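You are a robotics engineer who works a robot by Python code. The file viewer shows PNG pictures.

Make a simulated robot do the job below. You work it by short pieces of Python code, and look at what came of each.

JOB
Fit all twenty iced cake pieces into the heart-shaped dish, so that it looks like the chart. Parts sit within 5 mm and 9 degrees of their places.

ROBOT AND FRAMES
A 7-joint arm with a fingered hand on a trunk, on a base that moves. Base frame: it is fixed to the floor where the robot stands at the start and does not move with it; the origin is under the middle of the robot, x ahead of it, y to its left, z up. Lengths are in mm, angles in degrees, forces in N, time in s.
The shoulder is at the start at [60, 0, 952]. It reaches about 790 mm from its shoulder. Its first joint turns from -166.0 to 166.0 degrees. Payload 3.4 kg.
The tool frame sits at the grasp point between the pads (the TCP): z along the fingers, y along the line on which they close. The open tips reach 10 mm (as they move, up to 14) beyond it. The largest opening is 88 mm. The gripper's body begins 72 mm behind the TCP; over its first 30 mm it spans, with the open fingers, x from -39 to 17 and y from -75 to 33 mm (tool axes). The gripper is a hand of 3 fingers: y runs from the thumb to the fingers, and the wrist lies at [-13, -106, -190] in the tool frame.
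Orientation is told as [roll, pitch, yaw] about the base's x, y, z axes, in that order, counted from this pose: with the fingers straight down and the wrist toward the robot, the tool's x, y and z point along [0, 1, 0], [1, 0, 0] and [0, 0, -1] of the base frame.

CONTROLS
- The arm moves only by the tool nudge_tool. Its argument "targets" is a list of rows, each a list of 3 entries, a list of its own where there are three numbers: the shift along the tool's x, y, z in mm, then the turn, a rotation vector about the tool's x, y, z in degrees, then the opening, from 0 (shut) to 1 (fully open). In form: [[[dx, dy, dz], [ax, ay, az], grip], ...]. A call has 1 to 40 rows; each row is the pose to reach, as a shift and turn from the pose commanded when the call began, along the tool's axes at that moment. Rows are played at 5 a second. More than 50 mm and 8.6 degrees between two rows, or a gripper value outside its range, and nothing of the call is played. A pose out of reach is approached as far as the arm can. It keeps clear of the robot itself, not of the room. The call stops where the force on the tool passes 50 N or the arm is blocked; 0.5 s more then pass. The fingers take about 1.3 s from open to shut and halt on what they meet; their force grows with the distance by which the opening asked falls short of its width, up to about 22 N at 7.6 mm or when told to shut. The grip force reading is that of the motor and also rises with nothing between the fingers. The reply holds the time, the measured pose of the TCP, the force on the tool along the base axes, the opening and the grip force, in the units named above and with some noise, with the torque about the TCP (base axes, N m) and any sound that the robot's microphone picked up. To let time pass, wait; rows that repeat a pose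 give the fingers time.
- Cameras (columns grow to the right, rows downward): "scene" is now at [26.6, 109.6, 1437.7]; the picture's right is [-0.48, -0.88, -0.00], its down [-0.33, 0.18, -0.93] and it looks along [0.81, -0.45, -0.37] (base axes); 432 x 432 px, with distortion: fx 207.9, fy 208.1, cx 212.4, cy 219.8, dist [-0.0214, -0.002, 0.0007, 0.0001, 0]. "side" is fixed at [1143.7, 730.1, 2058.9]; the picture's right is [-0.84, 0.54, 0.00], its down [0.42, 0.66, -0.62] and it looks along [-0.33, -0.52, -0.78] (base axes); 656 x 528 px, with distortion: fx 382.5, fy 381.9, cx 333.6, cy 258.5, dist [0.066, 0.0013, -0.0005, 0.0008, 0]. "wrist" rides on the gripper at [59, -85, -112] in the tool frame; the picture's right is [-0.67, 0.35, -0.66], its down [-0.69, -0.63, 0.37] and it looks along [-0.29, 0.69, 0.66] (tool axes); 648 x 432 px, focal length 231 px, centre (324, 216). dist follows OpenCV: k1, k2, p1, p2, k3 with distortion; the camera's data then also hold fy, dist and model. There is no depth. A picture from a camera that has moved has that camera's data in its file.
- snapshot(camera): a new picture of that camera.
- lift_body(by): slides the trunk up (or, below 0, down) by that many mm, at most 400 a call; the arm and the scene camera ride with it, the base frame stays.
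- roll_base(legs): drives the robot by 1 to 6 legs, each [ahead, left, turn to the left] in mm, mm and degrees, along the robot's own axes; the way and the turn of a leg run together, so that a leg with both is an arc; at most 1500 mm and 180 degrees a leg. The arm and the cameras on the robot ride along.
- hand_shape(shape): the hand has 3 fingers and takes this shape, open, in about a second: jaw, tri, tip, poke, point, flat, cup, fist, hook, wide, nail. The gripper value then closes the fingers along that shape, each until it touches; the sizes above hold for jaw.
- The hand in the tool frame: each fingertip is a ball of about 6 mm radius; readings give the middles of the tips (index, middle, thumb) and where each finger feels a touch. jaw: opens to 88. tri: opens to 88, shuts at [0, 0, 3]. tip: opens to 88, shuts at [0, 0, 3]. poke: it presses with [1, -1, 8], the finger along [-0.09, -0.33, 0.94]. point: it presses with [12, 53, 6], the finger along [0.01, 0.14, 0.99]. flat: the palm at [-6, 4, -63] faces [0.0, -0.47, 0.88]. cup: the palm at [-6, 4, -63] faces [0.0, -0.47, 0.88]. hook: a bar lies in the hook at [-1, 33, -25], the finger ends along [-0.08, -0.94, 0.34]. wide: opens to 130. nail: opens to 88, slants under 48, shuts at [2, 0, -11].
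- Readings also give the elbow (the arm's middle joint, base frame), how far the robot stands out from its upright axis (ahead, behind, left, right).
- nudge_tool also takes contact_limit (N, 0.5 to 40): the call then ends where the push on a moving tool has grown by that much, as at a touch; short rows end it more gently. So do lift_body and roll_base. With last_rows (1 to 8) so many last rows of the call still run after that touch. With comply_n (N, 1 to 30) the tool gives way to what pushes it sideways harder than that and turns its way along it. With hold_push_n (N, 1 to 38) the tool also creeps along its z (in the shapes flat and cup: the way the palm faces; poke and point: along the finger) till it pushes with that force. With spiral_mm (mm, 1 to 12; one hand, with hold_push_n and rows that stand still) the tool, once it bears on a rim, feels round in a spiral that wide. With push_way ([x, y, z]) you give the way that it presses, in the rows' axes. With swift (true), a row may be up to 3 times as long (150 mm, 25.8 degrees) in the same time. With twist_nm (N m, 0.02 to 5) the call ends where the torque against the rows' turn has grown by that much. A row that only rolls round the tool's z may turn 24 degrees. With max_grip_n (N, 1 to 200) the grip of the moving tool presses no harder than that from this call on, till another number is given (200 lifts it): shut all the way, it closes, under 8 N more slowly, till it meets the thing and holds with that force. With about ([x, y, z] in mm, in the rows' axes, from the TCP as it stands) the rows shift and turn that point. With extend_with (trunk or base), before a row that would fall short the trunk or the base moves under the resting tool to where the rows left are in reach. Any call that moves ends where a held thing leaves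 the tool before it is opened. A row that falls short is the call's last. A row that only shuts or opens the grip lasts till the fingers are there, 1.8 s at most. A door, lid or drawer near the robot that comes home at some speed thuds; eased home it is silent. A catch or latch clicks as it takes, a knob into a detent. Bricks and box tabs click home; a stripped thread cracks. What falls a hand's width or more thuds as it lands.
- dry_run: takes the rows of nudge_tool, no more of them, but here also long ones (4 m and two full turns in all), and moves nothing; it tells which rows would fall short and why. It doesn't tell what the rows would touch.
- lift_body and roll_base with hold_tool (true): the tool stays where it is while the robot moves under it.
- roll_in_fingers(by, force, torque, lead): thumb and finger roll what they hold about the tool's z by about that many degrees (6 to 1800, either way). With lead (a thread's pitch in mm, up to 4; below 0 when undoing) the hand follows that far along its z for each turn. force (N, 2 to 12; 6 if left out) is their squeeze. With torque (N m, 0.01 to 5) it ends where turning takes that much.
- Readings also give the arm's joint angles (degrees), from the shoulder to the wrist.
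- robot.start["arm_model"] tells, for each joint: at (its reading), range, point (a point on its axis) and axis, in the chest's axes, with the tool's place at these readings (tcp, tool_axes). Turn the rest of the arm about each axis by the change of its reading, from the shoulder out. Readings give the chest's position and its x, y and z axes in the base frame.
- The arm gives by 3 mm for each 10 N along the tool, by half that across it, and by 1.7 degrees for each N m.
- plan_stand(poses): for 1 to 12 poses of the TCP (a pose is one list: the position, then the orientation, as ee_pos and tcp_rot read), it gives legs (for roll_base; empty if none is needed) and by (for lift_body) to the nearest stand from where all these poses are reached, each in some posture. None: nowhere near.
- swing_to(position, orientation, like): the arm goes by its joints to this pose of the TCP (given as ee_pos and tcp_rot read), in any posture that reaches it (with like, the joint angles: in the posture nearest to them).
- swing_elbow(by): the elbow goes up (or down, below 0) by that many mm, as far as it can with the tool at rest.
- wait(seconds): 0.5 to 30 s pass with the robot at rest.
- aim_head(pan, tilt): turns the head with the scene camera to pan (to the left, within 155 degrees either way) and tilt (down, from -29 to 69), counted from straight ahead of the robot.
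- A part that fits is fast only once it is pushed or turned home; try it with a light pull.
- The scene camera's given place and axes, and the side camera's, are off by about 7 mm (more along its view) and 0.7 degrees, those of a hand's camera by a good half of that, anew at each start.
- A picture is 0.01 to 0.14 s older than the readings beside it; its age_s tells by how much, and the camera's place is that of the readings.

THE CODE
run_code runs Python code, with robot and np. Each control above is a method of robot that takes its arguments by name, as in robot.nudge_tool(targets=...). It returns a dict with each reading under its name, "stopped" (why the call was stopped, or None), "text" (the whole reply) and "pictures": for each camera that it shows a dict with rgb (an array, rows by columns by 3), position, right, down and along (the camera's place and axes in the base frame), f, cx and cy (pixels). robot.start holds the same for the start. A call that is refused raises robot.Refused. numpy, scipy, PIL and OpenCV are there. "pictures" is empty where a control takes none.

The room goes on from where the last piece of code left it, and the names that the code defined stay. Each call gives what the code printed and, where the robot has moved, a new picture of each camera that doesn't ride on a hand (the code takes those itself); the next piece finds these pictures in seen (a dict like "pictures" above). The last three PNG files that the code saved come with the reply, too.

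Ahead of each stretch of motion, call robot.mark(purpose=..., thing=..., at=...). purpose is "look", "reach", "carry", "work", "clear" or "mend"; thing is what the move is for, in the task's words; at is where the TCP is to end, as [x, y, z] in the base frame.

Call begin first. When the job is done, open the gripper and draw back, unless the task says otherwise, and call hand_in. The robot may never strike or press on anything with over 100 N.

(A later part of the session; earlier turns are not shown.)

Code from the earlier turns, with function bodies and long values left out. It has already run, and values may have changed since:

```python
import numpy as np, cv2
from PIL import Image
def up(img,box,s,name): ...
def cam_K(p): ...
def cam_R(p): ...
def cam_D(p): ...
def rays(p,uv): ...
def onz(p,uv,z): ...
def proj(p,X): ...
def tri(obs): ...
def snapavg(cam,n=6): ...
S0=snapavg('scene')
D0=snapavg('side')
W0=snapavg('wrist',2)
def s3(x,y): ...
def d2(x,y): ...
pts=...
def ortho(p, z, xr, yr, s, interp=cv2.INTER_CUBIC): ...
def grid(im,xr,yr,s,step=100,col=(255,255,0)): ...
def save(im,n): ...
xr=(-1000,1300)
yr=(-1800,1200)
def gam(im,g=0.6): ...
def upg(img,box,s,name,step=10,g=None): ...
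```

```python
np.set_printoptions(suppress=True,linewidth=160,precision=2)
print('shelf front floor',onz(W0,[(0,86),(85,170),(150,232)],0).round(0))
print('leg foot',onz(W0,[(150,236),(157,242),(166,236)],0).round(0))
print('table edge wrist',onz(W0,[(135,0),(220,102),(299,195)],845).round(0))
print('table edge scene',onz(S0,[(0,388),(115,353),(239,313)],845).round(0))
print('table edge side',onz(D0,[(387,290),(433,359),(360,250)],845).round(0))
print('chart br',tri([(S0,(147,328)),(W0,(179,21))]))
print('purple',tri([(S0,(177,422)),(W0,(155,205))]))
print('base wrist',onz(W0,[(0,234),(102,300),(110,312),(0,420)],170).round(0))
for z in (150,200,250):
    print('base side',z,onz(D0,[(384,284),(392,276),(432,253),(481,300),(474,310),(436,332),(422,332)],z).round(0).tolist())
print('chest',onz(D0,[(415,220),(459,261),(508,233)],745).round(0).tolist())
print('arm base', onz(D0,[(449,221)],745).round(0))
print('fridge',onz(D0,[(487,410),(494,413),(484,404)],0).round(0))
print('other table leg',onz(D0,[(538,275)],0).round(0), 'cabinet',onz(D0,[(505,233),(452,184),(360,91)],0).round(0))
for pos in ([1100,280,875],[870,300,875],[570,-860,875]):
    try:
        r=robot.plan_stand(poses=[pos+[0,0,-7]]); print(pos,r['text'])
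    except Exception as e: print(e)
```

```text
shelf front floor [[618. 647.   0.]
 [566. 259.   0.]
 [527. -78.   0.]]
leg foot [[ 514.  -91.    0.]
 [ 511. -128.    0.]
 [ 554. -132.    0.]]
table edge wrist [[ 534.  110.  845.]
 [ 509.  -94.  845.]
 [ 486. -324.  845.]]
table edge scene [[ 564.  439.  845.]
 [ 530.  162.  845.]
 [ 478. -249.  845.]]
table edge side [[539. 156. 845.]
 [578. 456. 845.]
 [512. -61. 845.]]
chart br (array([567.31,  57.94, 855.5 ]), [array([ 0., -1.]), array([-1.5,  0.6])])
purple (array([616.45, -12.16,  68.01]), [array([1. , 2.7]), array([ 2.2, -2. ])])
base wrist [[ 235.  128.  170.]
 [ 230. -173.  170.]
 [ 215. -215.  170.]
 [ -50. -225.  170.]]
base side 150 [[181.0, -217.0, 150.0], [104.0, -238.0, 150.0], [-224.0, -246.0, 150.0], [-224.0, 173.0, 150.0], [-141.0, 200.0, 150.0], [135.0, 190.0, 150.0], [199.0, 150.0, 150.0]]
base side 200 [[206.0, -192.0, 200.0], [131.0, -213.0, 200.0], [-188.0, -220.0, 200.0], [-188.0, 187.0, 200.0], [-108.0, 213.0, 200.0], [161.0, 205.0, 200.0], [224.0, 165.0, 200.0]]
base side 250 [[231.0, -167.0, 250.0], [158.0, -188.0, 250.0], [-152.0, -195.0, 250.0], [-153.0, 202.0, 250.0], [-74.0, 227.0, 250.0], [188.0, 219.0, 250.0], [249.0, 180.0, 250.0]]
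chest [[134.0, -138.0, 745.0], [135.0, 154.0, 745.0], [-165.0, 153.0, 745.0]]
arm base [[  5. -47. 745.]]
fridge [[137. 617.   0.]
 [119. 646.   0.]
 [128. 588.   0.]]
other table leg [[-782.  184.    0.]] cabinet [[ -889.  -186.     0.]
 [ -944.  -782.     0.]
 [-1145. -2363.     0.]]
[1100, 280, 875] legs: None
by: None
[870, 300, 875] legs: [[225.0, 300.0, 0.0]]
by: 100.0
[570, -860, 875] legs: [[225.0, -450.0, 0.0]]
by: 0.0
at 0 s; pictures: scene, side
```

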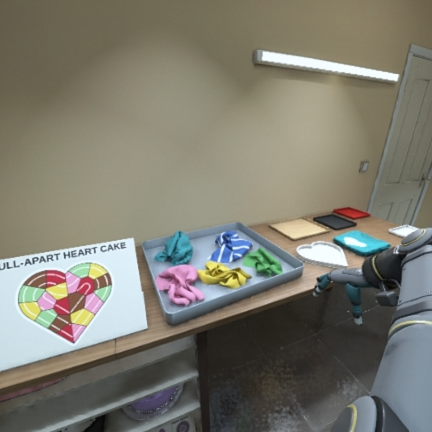

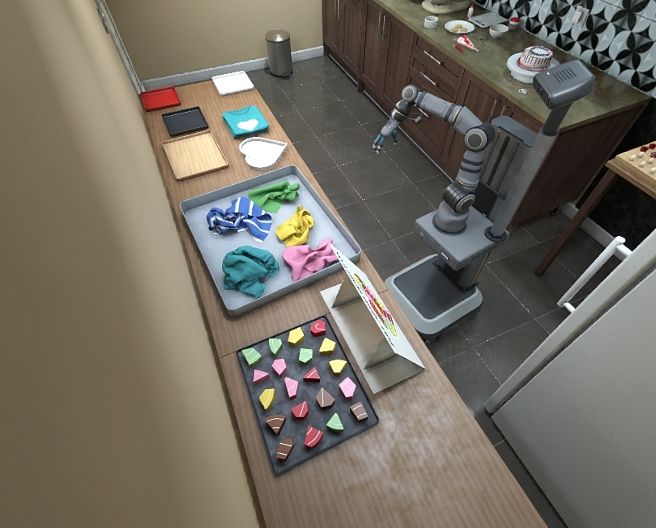

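```python
from scipy.spatial.transform import Rotation as Rot
from scipy.optimize import least_squares
AM=robot.start['arm_model']
Q0=np.array(AM['at']); AP=np.array(AM['point']); AA=np.array(AM['axis']); AA/=np.linalg.norm(AA,axis=1)[:,None]
QR=np.array(AM['range']); T0p=np.array(AM['tcp']); T0R=np.array(AM['tool_axes']).T
u_,s_,vt_=np.linalg.svd(T0R); T0R=u_@vt_
def rod(a,t):
    K=np.array([[0,-a[2],a[1]],[a[2],0,-a[0]],[-a[1],a[0],0]])
    return np.eye(3)+np.sin(t)*K+(1-np.cos(t))*K@K
def fk(q,full=False):
    R=np.eye(3);t=np.zeros(3);pts=[];axs=[]
    for i in range(7):
        pts.append(R@AP[i]+t); axs.append(R@AA[i])
        Ri=rod(AA[i],np.radians(q[i]-Q0[i]))
        t=R@(AP[i]-Ri@AP[i])+t; R=R@Ri
    p=R@T0p+t; Rt=R@T0R
    return (p,Rt,np.array(pts),np.array(axs)) if full else (p,Rt)
RB=np.array([[0,1,0],[1,0,0],[0,0,-1.]]).T
def R_of(rpy): return Rot.from_euler('xyz',rpy,degrees=True).as_matrix()@RB
def rpy_of(R): return Rot.from_matrix(R@RB.T).as_euler('xyz',degrees=True)
def Rz(a): return Rot.from_euler('z',a,degrees=True).as_matrix()
def ik(p,R,q0,iters=80,margin=3,center=0.0):
    q=np.array(q0,float)
    lo=QR[:,0]+margin;hi=QR[:,1]-margin
    for it in range(iters):
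        pc,Rc,pts,axs=fk(q,True)
        e=np.r_[p-pc,200*Rot.from_matrix(R@Rc.T).as_rotvec()]
        if np.linalg.norm(e)<0.05 and it>0: break
        J=np.r_[np.cross(axs,pc-pts).T,200*axs.T]
        free=np.ones(7,bool)
        for k in range(3):
            Jf=J*free
            dq=Jf.T@np.linalg.solve(Jf@Jf.T+100*np.eye(6),e)
            dq=np.degrees(dq); m=np.abs(dq).max()
            if m>15: dq*=15/m
            bad=((q+dq<lo)&(dq<0)&(q<=lo+1e-6))|((q+dq>hi)&(dq>0)&(q>=hi-1e-6))
            if not bad.any(): break
            free&=~bad
        q=np.clip(q+dq,lo,hi)
    pc,Rc=fk(q)
    return q,np.linalg.norm(np.r_[p-pc,200*Rot.from_matrix(R@Rc.T).as_rotvec()])
p,R,pts,axs=fk(np.zeros(7),True); print(pts,axs,p,R)
for e in (2,5,10,15,20,30,60,90,147):
    q=np.zeros(7);q[3]=e; p,R,pts,axs=fk(q,True); print(e,np.linalg.norm(pts[5]-pts[1]))
# table frame
TH=-7.3; O_T=np.array([534,155,0.])
def t2w(P): return np.array(P,float)@Rz(TH).T+O_T
def w2t(P): return (np.array(P,float)-O_T)@Rz(TH)
print(w2t([[618,647,0],[566,259,0],[527,-78,0],[514,-91,0],[511,-128,0],[564,439,0],[478,-249,0],[486,-324,0],[578,456,0],[137,617,0],[128,588,0],[716,40,1114],[567,58,855]]))
```

```text
[[  60.7    -0.1  -153.2 ]
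 [  60.8    -0.1     0.3 ]
 [  60.93   -0.14   78.43]
 [  95.33   -0.16  260.6 ]
 [  61.07   -0.21  359.99]
 [  61.3    -0.18  571.21]
 [  61.38   -0.24  641.21]] [[-0.  0. -1.]
 [-0.  1.  0.]
 [ 0. -0.  1.]
 [-0.  1.  0.]
 [ 0.  0.  1.]
 [-0.  1. -0.]
 [ 0.  0.  1.]] [ 91.16  12.48 786.52] [[-0.  -0.8  0.6]
 [ 1.  -0.   0. ]
 [-0.   0.6  0.8]]
2 572.0226377875337
5 573.3646302282297
10 574.7343601142286
15 575.0183066114794
20 574.2159169716275
30 569.3604900065981
60 529.3178570407136
90 453.5928715511677
147 232.95410107372996
[[  20.8   498.69    0.  ]
 [  18.53  107.22    0.  ]
 [  22.66 -232.      0.  ]
 [  11.42 -246.55    0.  ]
 [  13.15 -283.63    0.  ]
 [  -6.33  285.51    0.  ]
 [  -4.21 -407.84    0.  ]
 [  13.25 -481.22    0.  ]
 [   5.4   304.15    0.  ]
 [-452.49  407.81    0.  ]
 [-457.73  377.9     0.  ]
 [ 195.14  -90.94 1114.  ]
 [  45.06  -92.02  855.  ]]
at 0 s; pictures: none, as the robot has not moved
```

```python
D0=snapavg('side',12); S0=snapavg('scene',12)
upg(D0['rgb'],(300,230,440,400),7,'a.png')
upg(S0['rgb'],(0,230,160,380),7,'b.png')
```

```text
at 0 s; pictures: a.png, b.png
```

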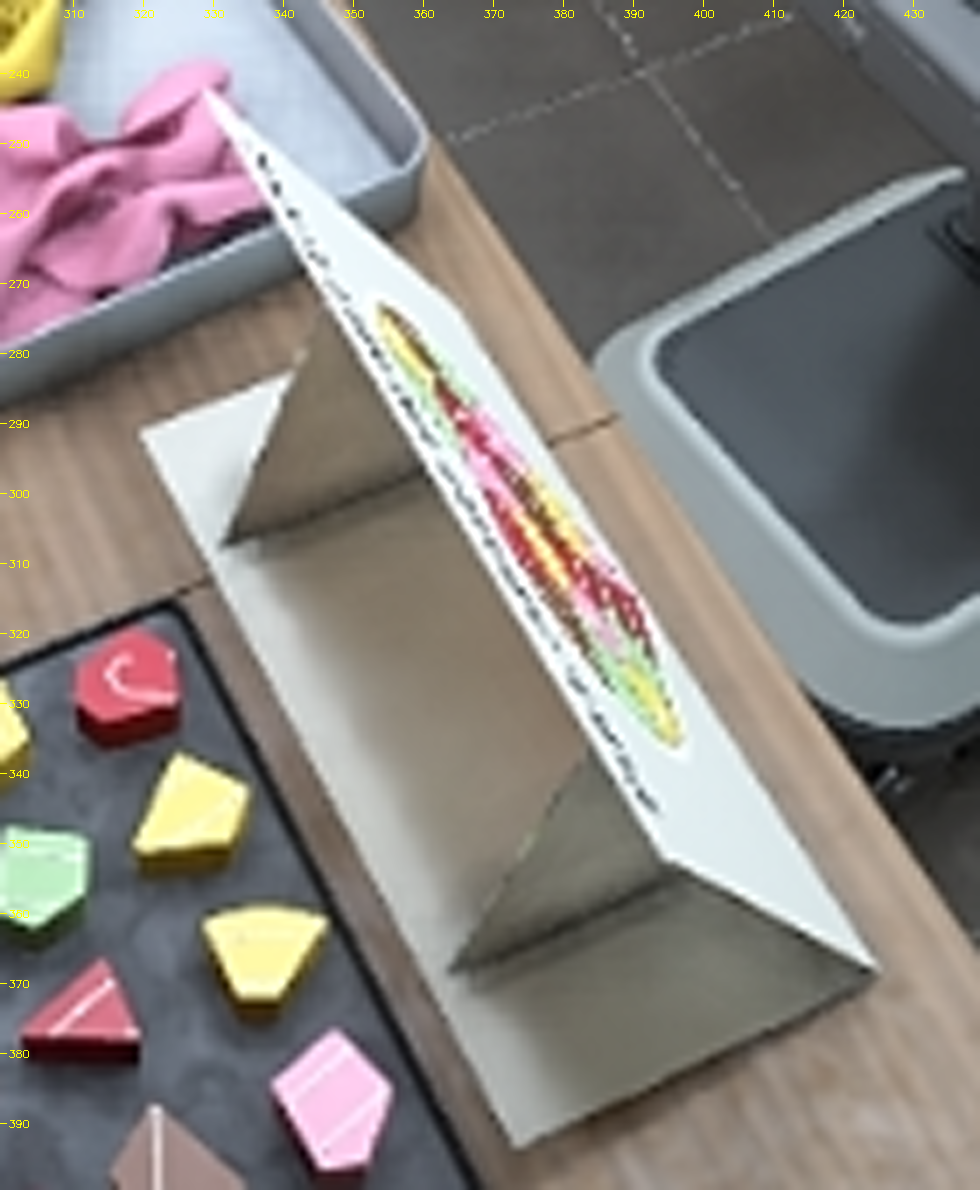

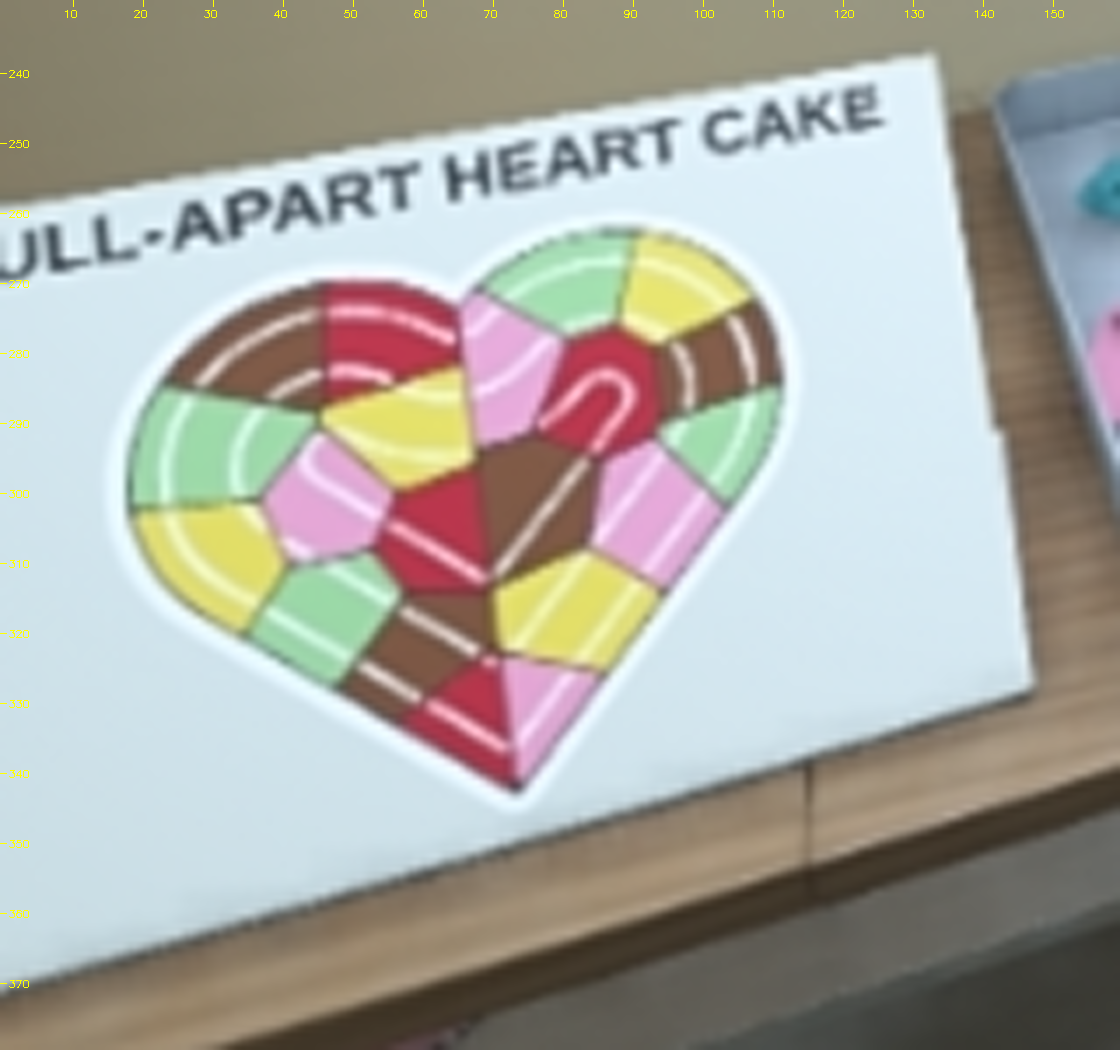

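```python
for z in (845,852,860):
    print(z,w2t(onz(D0,[(424.5,368),(373.5,393.5),(319.5,291.7),(363.5,272)],z)).round(0).tolist())
print(w2t(onz(D0,[(328.5,242),(394.5,352)],1114)).round(0))
X,e=tri([(S0,(133.2,237.2)),(D0,(328.5,242))]);print(w2t(X),e)
X,e=tri([(S0,(147.2,327.8)),(D0,(363.5,272))]);print(w2t(X),e)
X,e=tri([(S0,(147.2,327.8)),(D0,(363.5,272)),(W0,(179,21))]);print(w2t(X),e)
X,e=tri([(S0,(115,353)),(D0,(387.5,289))]);print(w2t(X),e)
print('tray',w2t(onz(D0,[(324.5,315),(378.5,421),(275.5,476),(236.5,352)],855)).round(0))
print('laundry',w2t(onz(D0,[(360.5,252),(229,314),(180,204),(294,165)],905)).round(0))
def plane_img(p,o,ex,ey,w,h,s):
    xs=np.arange(0,w,1/s);ys=np.arange(0,h,1/s)
    X,Y=np.meshgrid(xs,ys)
    Pw=o+X.ravel()[:,None]*ex+Y.ravel()[:,None]*ey
    m=proj(p,Pw).reshape(X.shape+(2,)).astype(np.float32)
    return cv2.remap(p['rgb'],m[...,0],m[...,1],cv2.INTER_CUBIC)
tl=t2w([195,330,1114]); ex=Rz(TH)@np.array([0,-1,0.]); ey=Rz(TH)@np.array([-.5,0,-.866])
save(plane_img(S0,tl-10*ex-10*ey,ex,ey,440,330,3),'a.png')
```

```text
845 [[48.0, 319.0, 845.0], [240.0, 321.0, 845.0], [240.0, -100.0, 845.0], [45.0, -111.0, 845.0]]
852 [[51.0, 321.0, 852.0], [242.0, 323.0, 852.0], [241.0, -96.0, 852.0], [48.0, -107.0, 852.0]]
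860 [[54.0, 323.0, 860.0], [244.0, 325.0, 860.0], [243.0, -91.0, 860.0], [51.0, -102.0, 860.0]]
[[ 199.  -99. 1114.]
 [ 202.  322. 1114.]]
[ 199.75  -93.38 1115.97] [array([ 0.8, -0.7]), array([0.6, 0.9])]
[ 47.45 -97.83 854.99] [array([ 1.6, -1.7]), array([1.3, 1.2])]
[ 46.65 -96.16 857.59] [array([ 1. , -1.9]), array([1.7, 1. ]), array([1. , 1.7])]
[ -1.53   2.73 844.52] [array([ 1.4, -1.4]), array([1. , 0.7])]
tray [[266.   5. 855.]
 [268. 401. 855.]
 [592. 403. 855.]
 [590.   8. 855.]]
laundry [[  34. -164.  905.]
 [ 572. -112.  905.]
 [ 612. -729.  905.]
 [  72. -773.  905.]]
at 0 s; pictures: a.png
```

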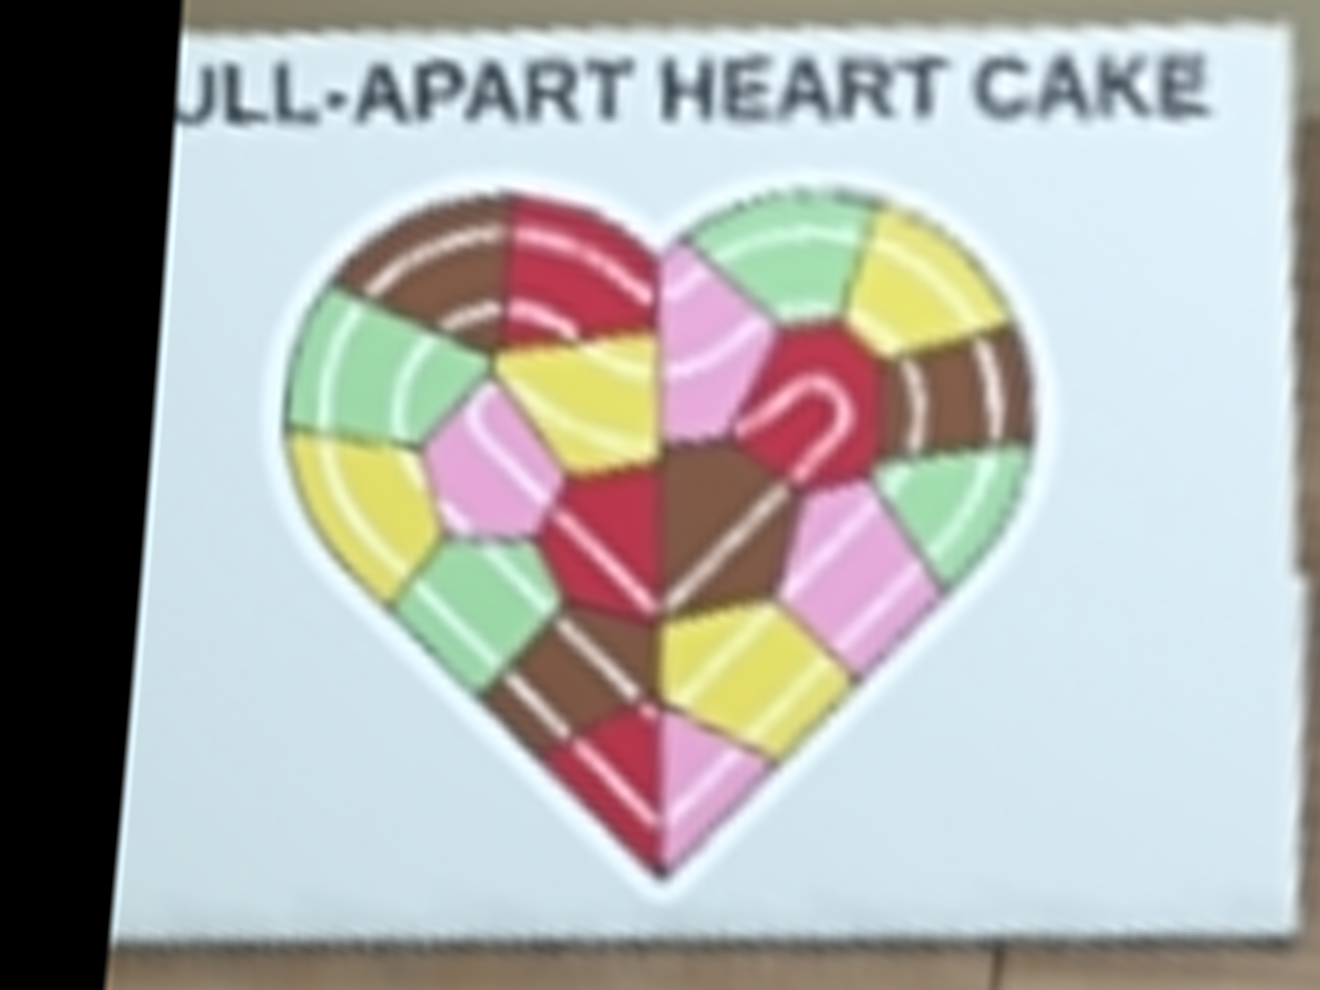

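```python
class St: pass
G=St(); G.last={k:v for k,v in robot.start.items() if k!='pictures'}; G.log=[]; G.grip=1.0
def rec(r):
    if 'ee_pos' in r:
        G.last={k:v for k,v in r.items() if k!='pictures'}; G.log.append(G.last)
    return r
def pose(): return np.array(G.last['ee_pos'],float),R_of(G.last['tcp_rot'])
def chest():
    C=np.array(G.last['chest axes'],float).T; u,s,vt=np.linalg.svd(C)
    return np.array(G.last['chest position'],float),u@vt
def base_pose():
    c,C=chest(); return c[0],c[1],np.degrees(np.arctan2(C[1,0],C[0,0]))
def brief(r=None):
    r=r or G.last
    print('t',r['time'],'stop',r['stopped'],'ee(T)',w2t(r['ee_pos']).round(1),'rot',r['tcp_rot'],'F',r['wrist_force'],'open',r['opening'],r['finger_force'],'q',r['joint angles'],'chest(T)',w2t(r['chest position']).round(1),'hd',round(base_pose()[2]-TH,2))
def leg_to(u,v,h,frm=None):
    x,y,a=frm if frm is not None else base_pose()
    tg=t2w([u,v,0]); dth=(h+TH)-a
    d=Rz(-(a+dth/2))@np.array([tg[0]-x,tg[1]-y,0])
    k=np.sinc(np.radians(dth)/2/np.pi)
    return [float(d[0]/k),float(d[1]/k),float(dth)]
print(leg_to(-250,100,0))
robot.mark(purpose='reach',thing='the chart in front of the cake pieces',at=t2w([-27,-208,1074]).round(0).tolist())
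r=rec(robot.aim_head(pan=-10,tilt=52)); 
r=rec(robot.roll_base(legs=[leg_to(-250,100,0)])); print(r['text']); brief()
S1=snapavg('scene',12); W1=snapavg('wrist',4)
up(S1['rgb'],(0,0,432,432),3,'a.png'); up(W1['rgb'],(0,0,648,432),2,'b.png')
```

```text
[280.7047897371997, 304.7373771660907, -7.300002578309537]
time: 4.0
ee_pos: [479.2, -47.0, 1075.0]
tcp_rot: [0.0, -0.1, -7.3]
wrist_force: [0.4, -0.5, 0.0]
torque: [0.0, 0.0, -0.01]
opening: 87.9
finger_force: 0.1
shape: jaw
fingertips: [[4.8, 49.3, 2.1], [-8.8, 50.3, 3.0], [0.0, -50.3, 1.2]]
joint angles: [6.4, -10.4, -64.7, 90.9, 25.8, 81.7, -72.9]
elbow: [317.3, 256.4, 1211.6]
trunk travel left (down, up): [-425.0, 165.0]
robot x, y, heading: [300.3, 285.6, -7.4]
stands out: [286.0, 270.0, 273.0, 365.0]
chest position: [296.7, 287.7, 951.9]
chest axes: [[0.992, -0.1265, 0.001], [0.1265, 0.992, 0.0001], [-0.001, 0.0, 1.0]]
head pan, tilt: [-10.1, 51.9]
t 4.0 stop None ee(T) [ -28.7 -207.3 1075. ] rot [0.0, -0.1, -7.3] F [0.4, -0.5, 0.0] open 87.9 0.1 q [6.4, -10.4, -64.7, 90.9, 25.8, 81.7, -72.9] chest(T) [-252.2  101.5  951.9] hd 0.03
at 4 s; pictures: scene, side, a.png, b.png
```

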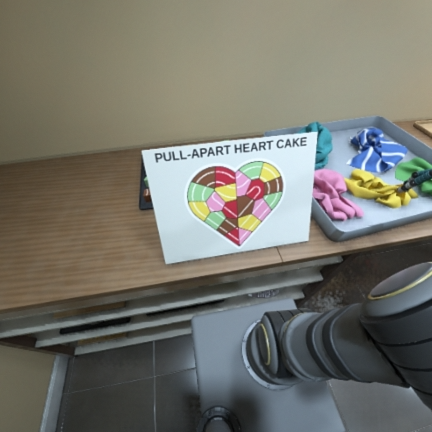

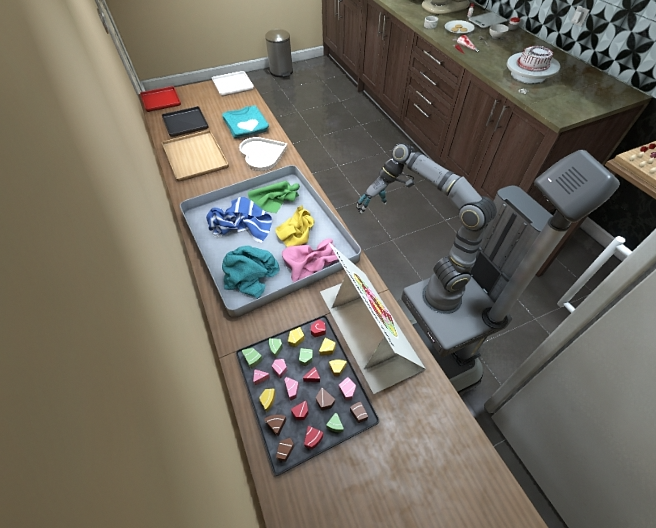

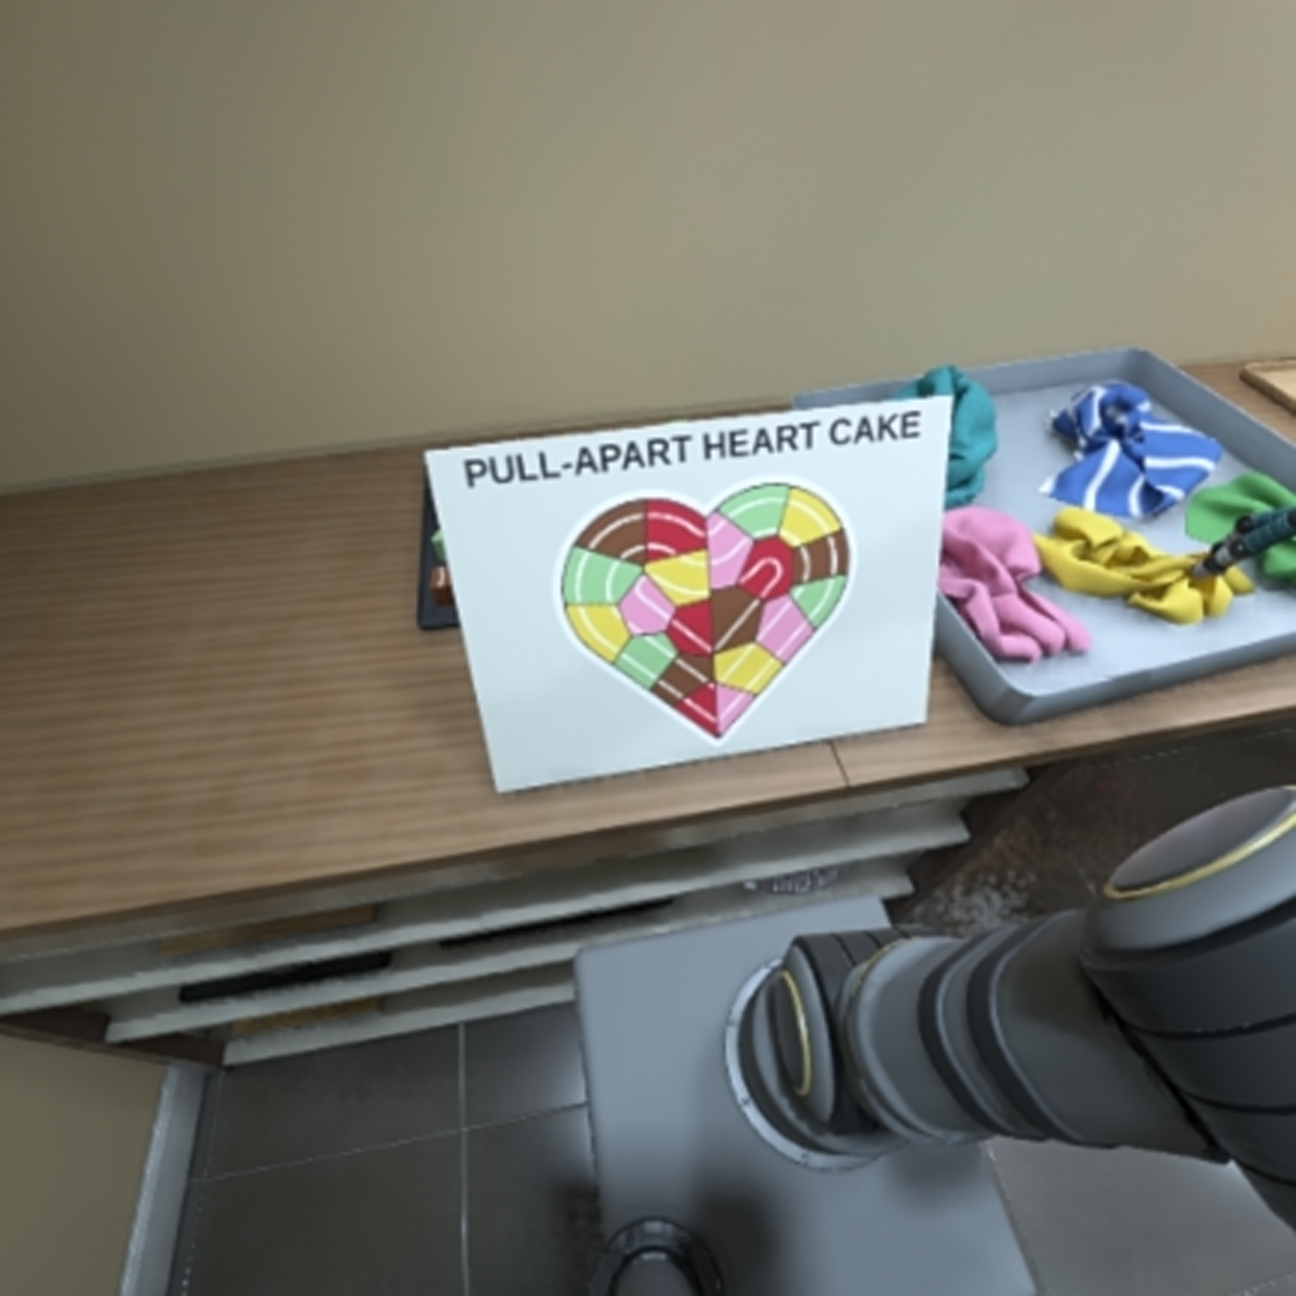

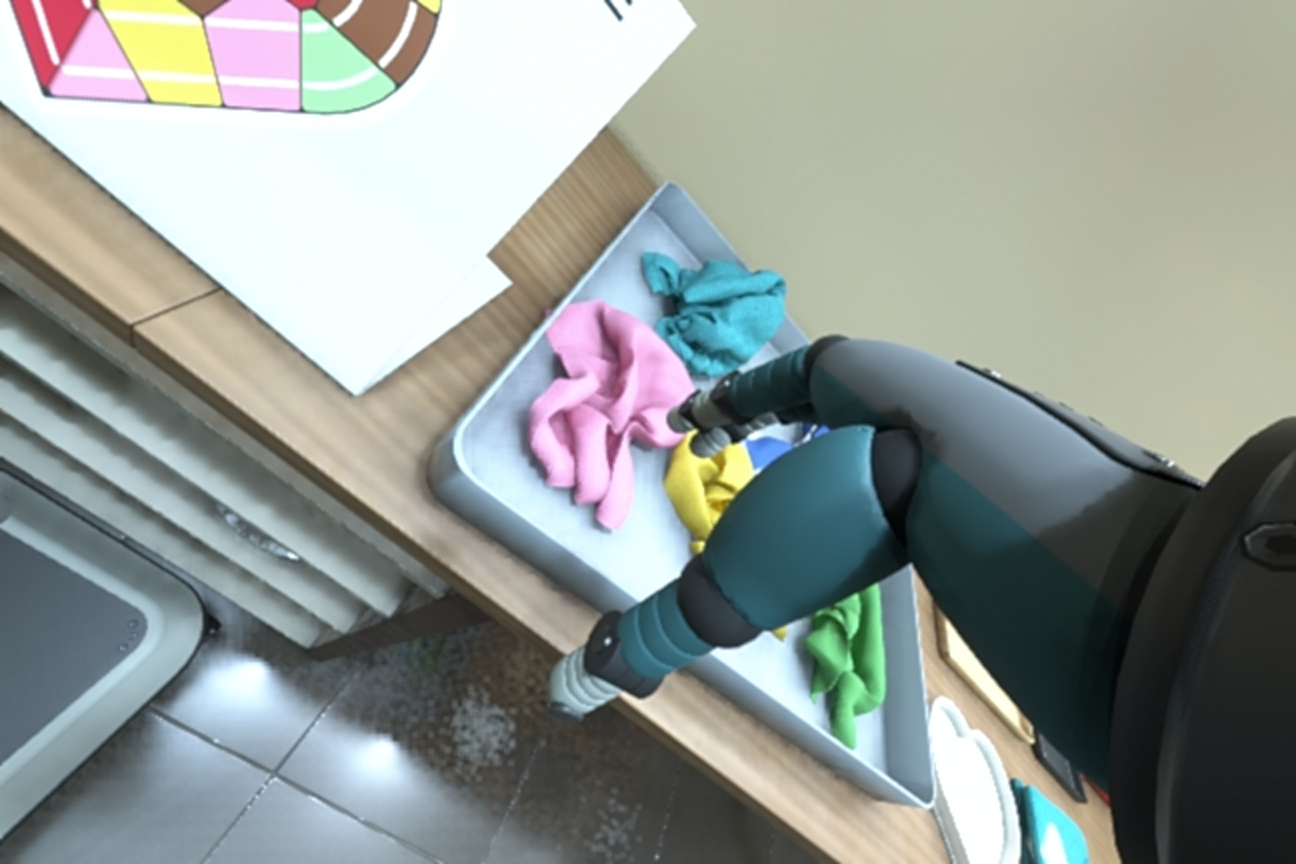

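```python
def h2(x,y): return ((x+.5)/2-.5,(y+.5)/2-.5)
def h3(x,y): return ((x+.5)/3-.5,(y+.5)/3-.5)
for nm,ob in {'tr':[(S1,h3(951,396)),(W1,h2(697,25)),(D0,(328.5,242)),(S0,(133.2,237.2))],
 'br':[(S1,h3(926,721)),(W1,h2(356,395)),(D0,(363.5,272)),(W0,(179,21))],
 'tl':[(S1,h3(424,451)),(D0,(394.5,352))],
 'bl':[(S1,h3(498,792)),(D0,(424.5,368))],
 'seam':[(S1,h3(849,785)),(W1,h2(132,325)),(D0,(387.5,289))],
 'baseback':[(W1,h2(512,285)),(D0,(319.5,291.7))]}.items():
    X,e=tri(ob);print(nm,w2t(X).round(1),e)
print('floor skirting',w2t(onz(S1,[h3(222,1066),h3(180,1295),h3(225,1062)],0)).round(0))
print('counter left',w2t(onz(S1,[h3(0,495),h3(0,935)],845)).round(0))
print('laundry rim',w2t(tri([(W1,h2(455,445)),(D0,(360.5,252))])[0]))
tl=t2w([197,322,1114])
save(plane_img(S1,tl-10*ex-10*ey,ex,ey,440,330,3),'a.png')
save(plane_img(W1,tl-10*ex-10*ey,ex,ey,440,330,3),'b.png')
```

```text
tr [ 199.3  -92.  1120.1] [array([-1.2,  1.3]), array([0.7, 3.6]), array([0.9, 0.3]), array([ 0.2, -1.7])]
br [ 48.1 -95.6 862.2] [array([-1. , -0.2]), array([3.3, 3.5]), array([1.5, 0.6]), array([ 2.1, -0.8])]
tl [ 202.9  328.3 1119. ] [array([ 1.7, -0.9]), array([1.2, 1.2])]
bl [ 50.1 324.8 853.4] [array([ 1.3, -0.8]), array([1.1, 0.8])]
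seam [  0.4   4.  854.8] [array([-1.2, -1. ]), array([3.6, 2.9]), array([ 1. , -0.3])]
baseback [242.  -91.8 856.7] [array([0.5, 0.1]), array([0.2, 0.2])]
floor skirting [[  13. 1005.    0.]
 [-311. 1009.    0.]
 [  19. 1001.    0.]]
counter left [[ 650. 1032.  845.]
 [  -9.  753.  845.]]
laundry rim [  38.77 -156.9   915.33]
at 4 s; pictures: a.png, b.png
```

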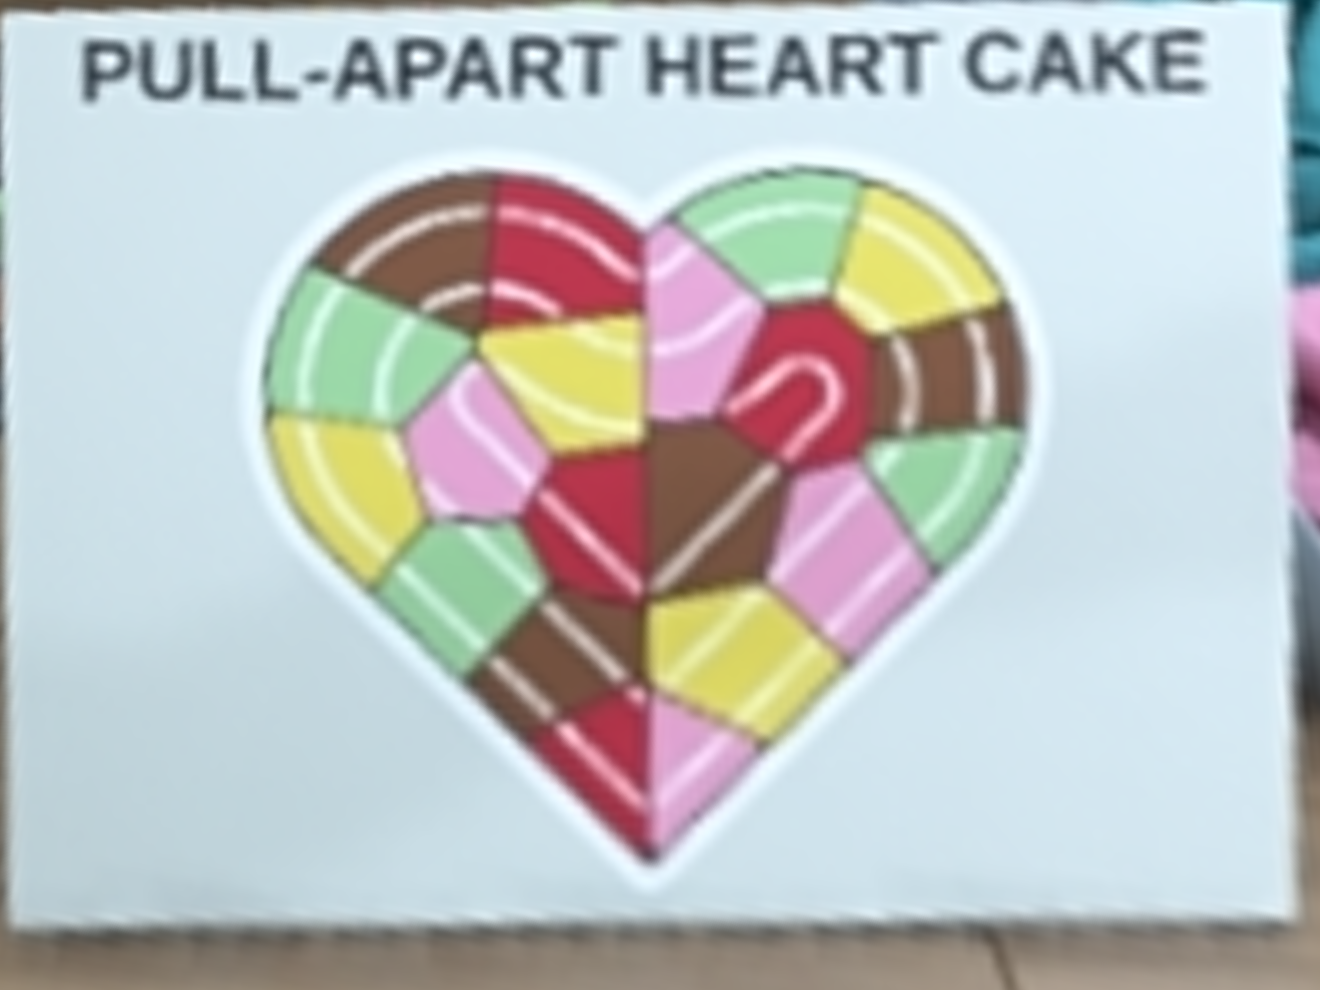

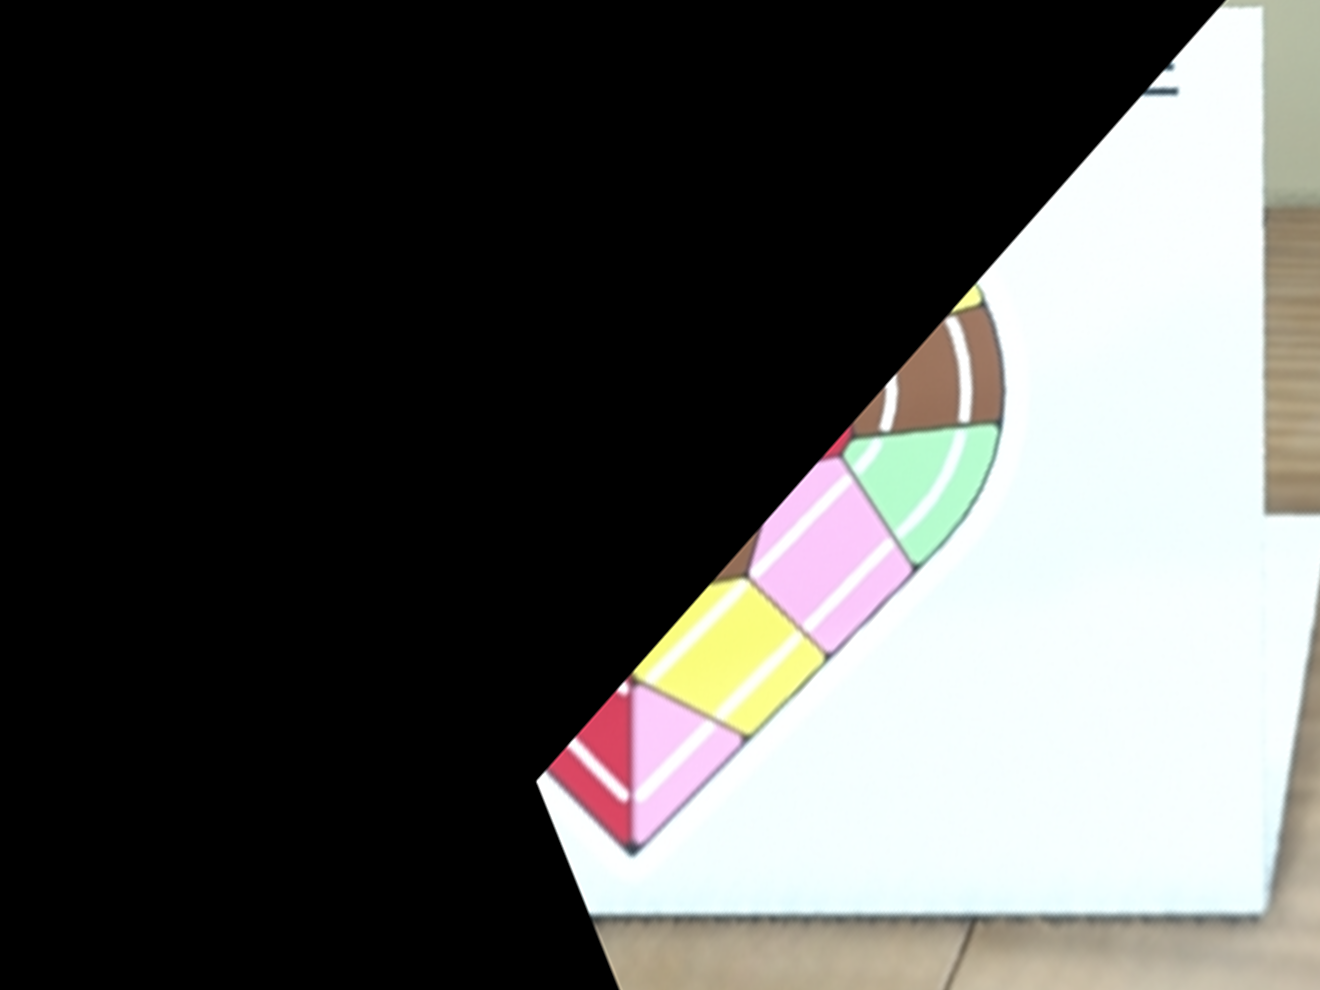

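```python
from scipy.spatial.transform import Slerp
def rvec(R): return np.degrees(Rot.from_matrix(R).as_rotvec())
def dense_path(wps,blend=40):
    # wps: list of (p,R,grip); corners are rounded
    P=[np.array(w[0],float) for w in wps]; Rs=[w[1] for w in wps]; Gs=[w[2] for w in wps]
    n=len(wps)
    L=[max(np.linalg.norm(P[i+1]-P[i]),np.linalg.norm(rvec(Rs[i].T@Rs[i+1]))*45/8,1e-3) for i in range(n-1)]
    def at(i,f):
        return P[i]+(P[i+1]-P[i])*f, Rs[i]@Rot.from_rotvec(np.radians(rvec(Rs[i].T@Rs[i+1]))*f).as_matrix(), Gs[i]+(Gs[i+1]-Gs[i])*f
    def mix(a,b,f):
        return a[0]+(b[0]-a[0])*f, a[1]@Rot.from_rotvec(np.radians(rvec(a[1].T@b[1]))*f).as_matrix(), a[2]+(b[2]-a[2])*f
    bl=blend if hasattr(blend,'__len__') else [blend]*n
    B=[0]+[min(bl[i],0.5*L[i-1],0.5*L[i]) for i in range(1,n-1)]+[0]
    out=[]
    for i in range(n-1):
        f0=B[i]/L[i]; f1=1-B[i+1]/L[i]
        for f in np.linspace(f0,f1,max(2,int(L[i]/4))): out.append(at(i,f))
        if i<n-2 and B[i+1]>0:
            a=at(i,f1); c=at(i,1); b=at(i+1,B[i+1]/L[i+1])
            for f in np.linspace(0,1,14)[1:-1]: out.append(mix(mix(a,c,f),mix(c,b,f),f))
    return out,mix
def plan_rows(wps,vmax=44,wmax=7.6,blend=40,ramp=2.0,nmin=1):
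    D,mix=dense_path(wps,blend)
    s=np.r_[0,np.cumsum([max(np.linalg.norm(b[0]-a[0])/vmax,np.linalg.norm(rvec(a[1].T@b[1]))/wmax,abs(b[2]-a[2])/0.2,1e-9) for a,b in zip(D[:-1],D[1:])])]
    S=s[-1]; N=max(nmin,int(np.ceil(S+min(ramp,np.sqrt(S*ramp)*1.2))))
    r=min(ramp,N/2); t=np.arange(1,N+1.0)
    v=S/(N-r)
    st=np.where(t<r,.5*v*t*t/r,np.where(t>N-r,S-.5*v*(N-t)**2/r,v*(t-r/2)))
    out=[]
    for x in st:
        j=min(max(np.searchsorted(s,x)-1,0),len(D)-2); f=np.clip((x-s[j])/(s[j+1]-s[j]),0,1)
        out.append(mix(D[j],D[j+1],f))
    return out
def to_rows(seq,p0,R0):
    return [[[round(float(x),2) for x in R0.T@(p-p0)],[round(float(x),3) for x in rvec(R0.T@R)],float(np.clip(g,0,1))] for p,R,g in seq]
def go(wps,dry=False,hold=0,vmax=44,wmax=7.6,blend=40,nmin=1,start=None,**kw):
    p0,R0=start if start is not None else pose()
    seq=plan_rows([(p0,R0,G.grip)]+list(wps),vmax,wmax,blend,nmin=nmin)
    seq+= [seq[-1]]*hold
    rows=to_rows(seq,p0,R0)
    if dry: return robot.dry_run(targets=rows)
    r=rec(robot.nudge_tool(targets=rows,**kw)); G.grip=rows[-1][2]
    return r
def simq(seq,q,c=None):
    cp,C=c if c is not None else chest(); out=[]
    for p,R,g in seq:
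        q,e=ik(C.T@(p-cp),C.T@R,q); out.append((q.copy(),e))
    return out
def cardR(al):
    n=np.array([.866,0,-.5]);d=np.array([-.5,0,-.866]);v=np.array([0,1.,0])
    z=np.cos(np.radians(al))*v+np.sin(np.radians(al))*d
    M=np.array([np.cross(n,z),n,z]).T; u,s,vt=np.linalg.svd(M)
    return Rz(TH)@u@vt
Rc=cardR(38); Gc=t2w([148,-72,1029])
for dz in (0,150):
    cp,C=chest(); cp=cp+[0,0,dz]; p0,R0=pose(); p0=p0+[0,0,dz]
    seq=plan_rows([(p0,R0,1),(Gc-70*Rc[:,2],Rc,1),(Gc,Rc,1),(Gc+t2w([0,540,0])-O_T,Rc,1)])
    print(dz,len(seq))
    for (q,e),s in list(zip(simq(seq,G.last['joint angles'],(cp,C)),seq))[::2]:
        _,_,pts,_=fk(q,True); print(q.round(0),round(e,1),w2t(s[0]).round(0),'elb',w2t(cp+C@pts[3]).round(0),'wr',w2t(cp+C@pts[5]).round(0))
```

```text
0 24
[  6.  -8. -66.  90.  28.  83. -72.] 0.0 [ -23. -205. 1075.] elb [-216.   72. 1212.] wr [-126. -222. 1266.]
[  7.  11. -72.  81.  43.  97. -67.] 0.0 [  20. -188. 1073.] elb [-135.   61. 1205.] wr [ -65. -237. 1267.]
[ 16.  26. -66.  69.  54. 109. -54.] 0.0 [  69. -168. 1071.] elb [ -80.   36. 1181.] wr [   4. -255. 1259.]
[ 37.  30. -31.  55.  49. 112. -31.] 0.0 [ 118. -148. 1069.] elb [ -79.   -7. 1164.] wr [  68. -271. 1241.]
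[ 50.  37.   1.  46.  41. 112. -10.] 0.0 [ 162. -119. 1060.] elb [ -73.  -41. 1138.] wr [ 123. -274. 1207.]
[ 46.  18.   1.  81.  40.  98. -15.] 0.0 [ 148.  -42. 1029.] elb [-112.   20. 1189.] wr [ 110. -200. 1175.]
[ 40.   6.   5.  97.  42.  89. -10.] 0.0 [ 148.   43. 1029.] elb [-144.   65. 1208.] wr [ 110. -115. 1175.]
[ 34.  -4.  10. 107.  45.  80.  -3.] 0.0 [ 148.  128. 1029.] elb [-173.   96. 1214.] wr [ 110.  -30. 1175.]
[ 28.  -9.  18. 112.  48.  72.   6.] 0.0 [ 148.  213. 1029.] elb [-194.  115. 1214.] wr [ 110.   55. 1175.]
[ 22. -10.  27. 113.  49.  62.  17.] 0.0 [ 148.  298. 1029.] elb [-200.  121. 1214.] wr [ 110.  140. 1175.]
[ 17.  -5.  37. 108.  43.  51.  31.] 0.0 [ 148.  383. 1029.] elb [-182.  120. 1214.] wr [ 110.  226. 1175.]
[11.  5. 46. 99. 27. 42. 50.] 0.0 [ 148.  457. 1029.] elb [-141.  117. 1210.] wr [ 110.  300. 1175.]
150 24
[  6.  -8. -66.  91.  27.  83. -72.] 0.0 [ -23. -205. 1220.] elb [-218.   73. 1362.] wr [-126. -222. 1411.]
[  6.   9. -70.  89.  40.  89. -69.] 0.0 [  20. -187. 1186.] elb [-144.   64. 1358.] wr [ -64. -237. 1380.]
[ 12.  24. -65.  85.  51.  97. -62.] 0.0 [  69. -168. 1146.] elb [ -79.   46. 1333.] wr [   4. -255. 1335.]
[ 17.  37. -58.  78.  59. 103. -50.] 0.0 [ 119. -148. 1107.] elb [ -35.   23. 1298.] wr [  69. -271. 1279.]
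[ 20.  48. -51.  72.  66. 107. -39.] 0.0 [ 162. -119. 1063.] elb [  -5.    6. 1260.] wr [ 123. -274. 1211.]
[  5.  39. -53.  96.  64.  95. -44.] 0.0 [ 148.  -44. 1029.] elb [ -15.   59. 1292.] wr [ 110. -202. 1175.]
[-12.  27. -56. 112.  62.  84. -39.] 0.0 [ 148.   41. 1029.] elb [ -54.  103. 1326.] wr [ 110. -116. 1175.]
[-29.  15. -57. 123.  62.  70. -31.] 0.0 [ 148.  126. 1029.] elb [-102.  118. 1349.] wr [ 110.  -31. 1175.]
[-42.   7. -53. 128.  63.  56. -21.] 0.0 [ 148.  212. 1029.] elb [-135.  116. 1358.] wr [ 110.   54. 1175.]
[-52.   6. -46. 129.  67.  44. -12.] 0.0 [ 148.  297. 1029.] elb [-142.  125. 1359.] wr [ 110.  140. 1175.]
[-59.  10. -39. 124.  72.  37.  -4.] 0.0 [ 148.  383. 1029.] elb [-136.  153. 1354.] wr [ 110.  225. 1175.]
[-64.  17. -34. 115.  74.  32.   5.] 0.0 [ 148.  457. 1029.] elb [-129.  188. 1342.] wr [ 110.  300. 1175.]
at 4 s; pictures: none, as the robot has not moved
```

```python
robot.mark(purpose='reach',thing='the chart (its right edge), which blocks the cake pieces',at=Gc.round(0).tolist())
r=rec(robot.lift_body(by=150)); brief()
pre=Gc-60*Rc[:,2]
d=go([(pre,Rc,0.6)],dry=True); print(d['text'])
r=go([(pre,Rc,0.6)]); brief(); print(r['elbow'],r['fingertips'])
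W2=snapavg('wrist',4); up(W2['rgb'],(0,0,648,432),2,'a.png')
print(w2t(pre), rpy_of(Rc))
```

```text
t 6.4 stop None ee(T) [ -29.3 -207.5 1223.9] rot [0.0, -0.1, -7.3] F [0.8, -0.1, 0.3] open 87.9 0.0 q [6.1, -10.4, -65.0, 90.9, 25.8, 81.8, -72.9] chest(T) [-253.6  100.7 1101.5] hd 0.04
every row is in reach
fingertips at the last pose, as now bent (base frame): [[729.0, 15.0, 1039.0], [723.0, 8.0, 1028.0], [642.0, 22.0, 1085.0]]
t 8.9 stop None ee(T) [ 166.1 -119.7 1059.4] rot [52.1, 30.0, -7.2] F [0.7, -0.4, 0.7] open 48.7 0.1 q [22.1, 47.9, -46.5, 70.7, 64.9, 105.6, -37.0] chest(T) [-252.9  100.4 1101.5] hd 0.04
[526.5, 150.0, 1257.2] [[5.1, 32.6, 4.4], [-9.0, 30.8, 2.6], [0.0, -27.8, 2.7]]
[ 166.47 -119.28 1060.99] [52.  30.  -7.3]
at 9 s; pictures: scene, side, a.png
```

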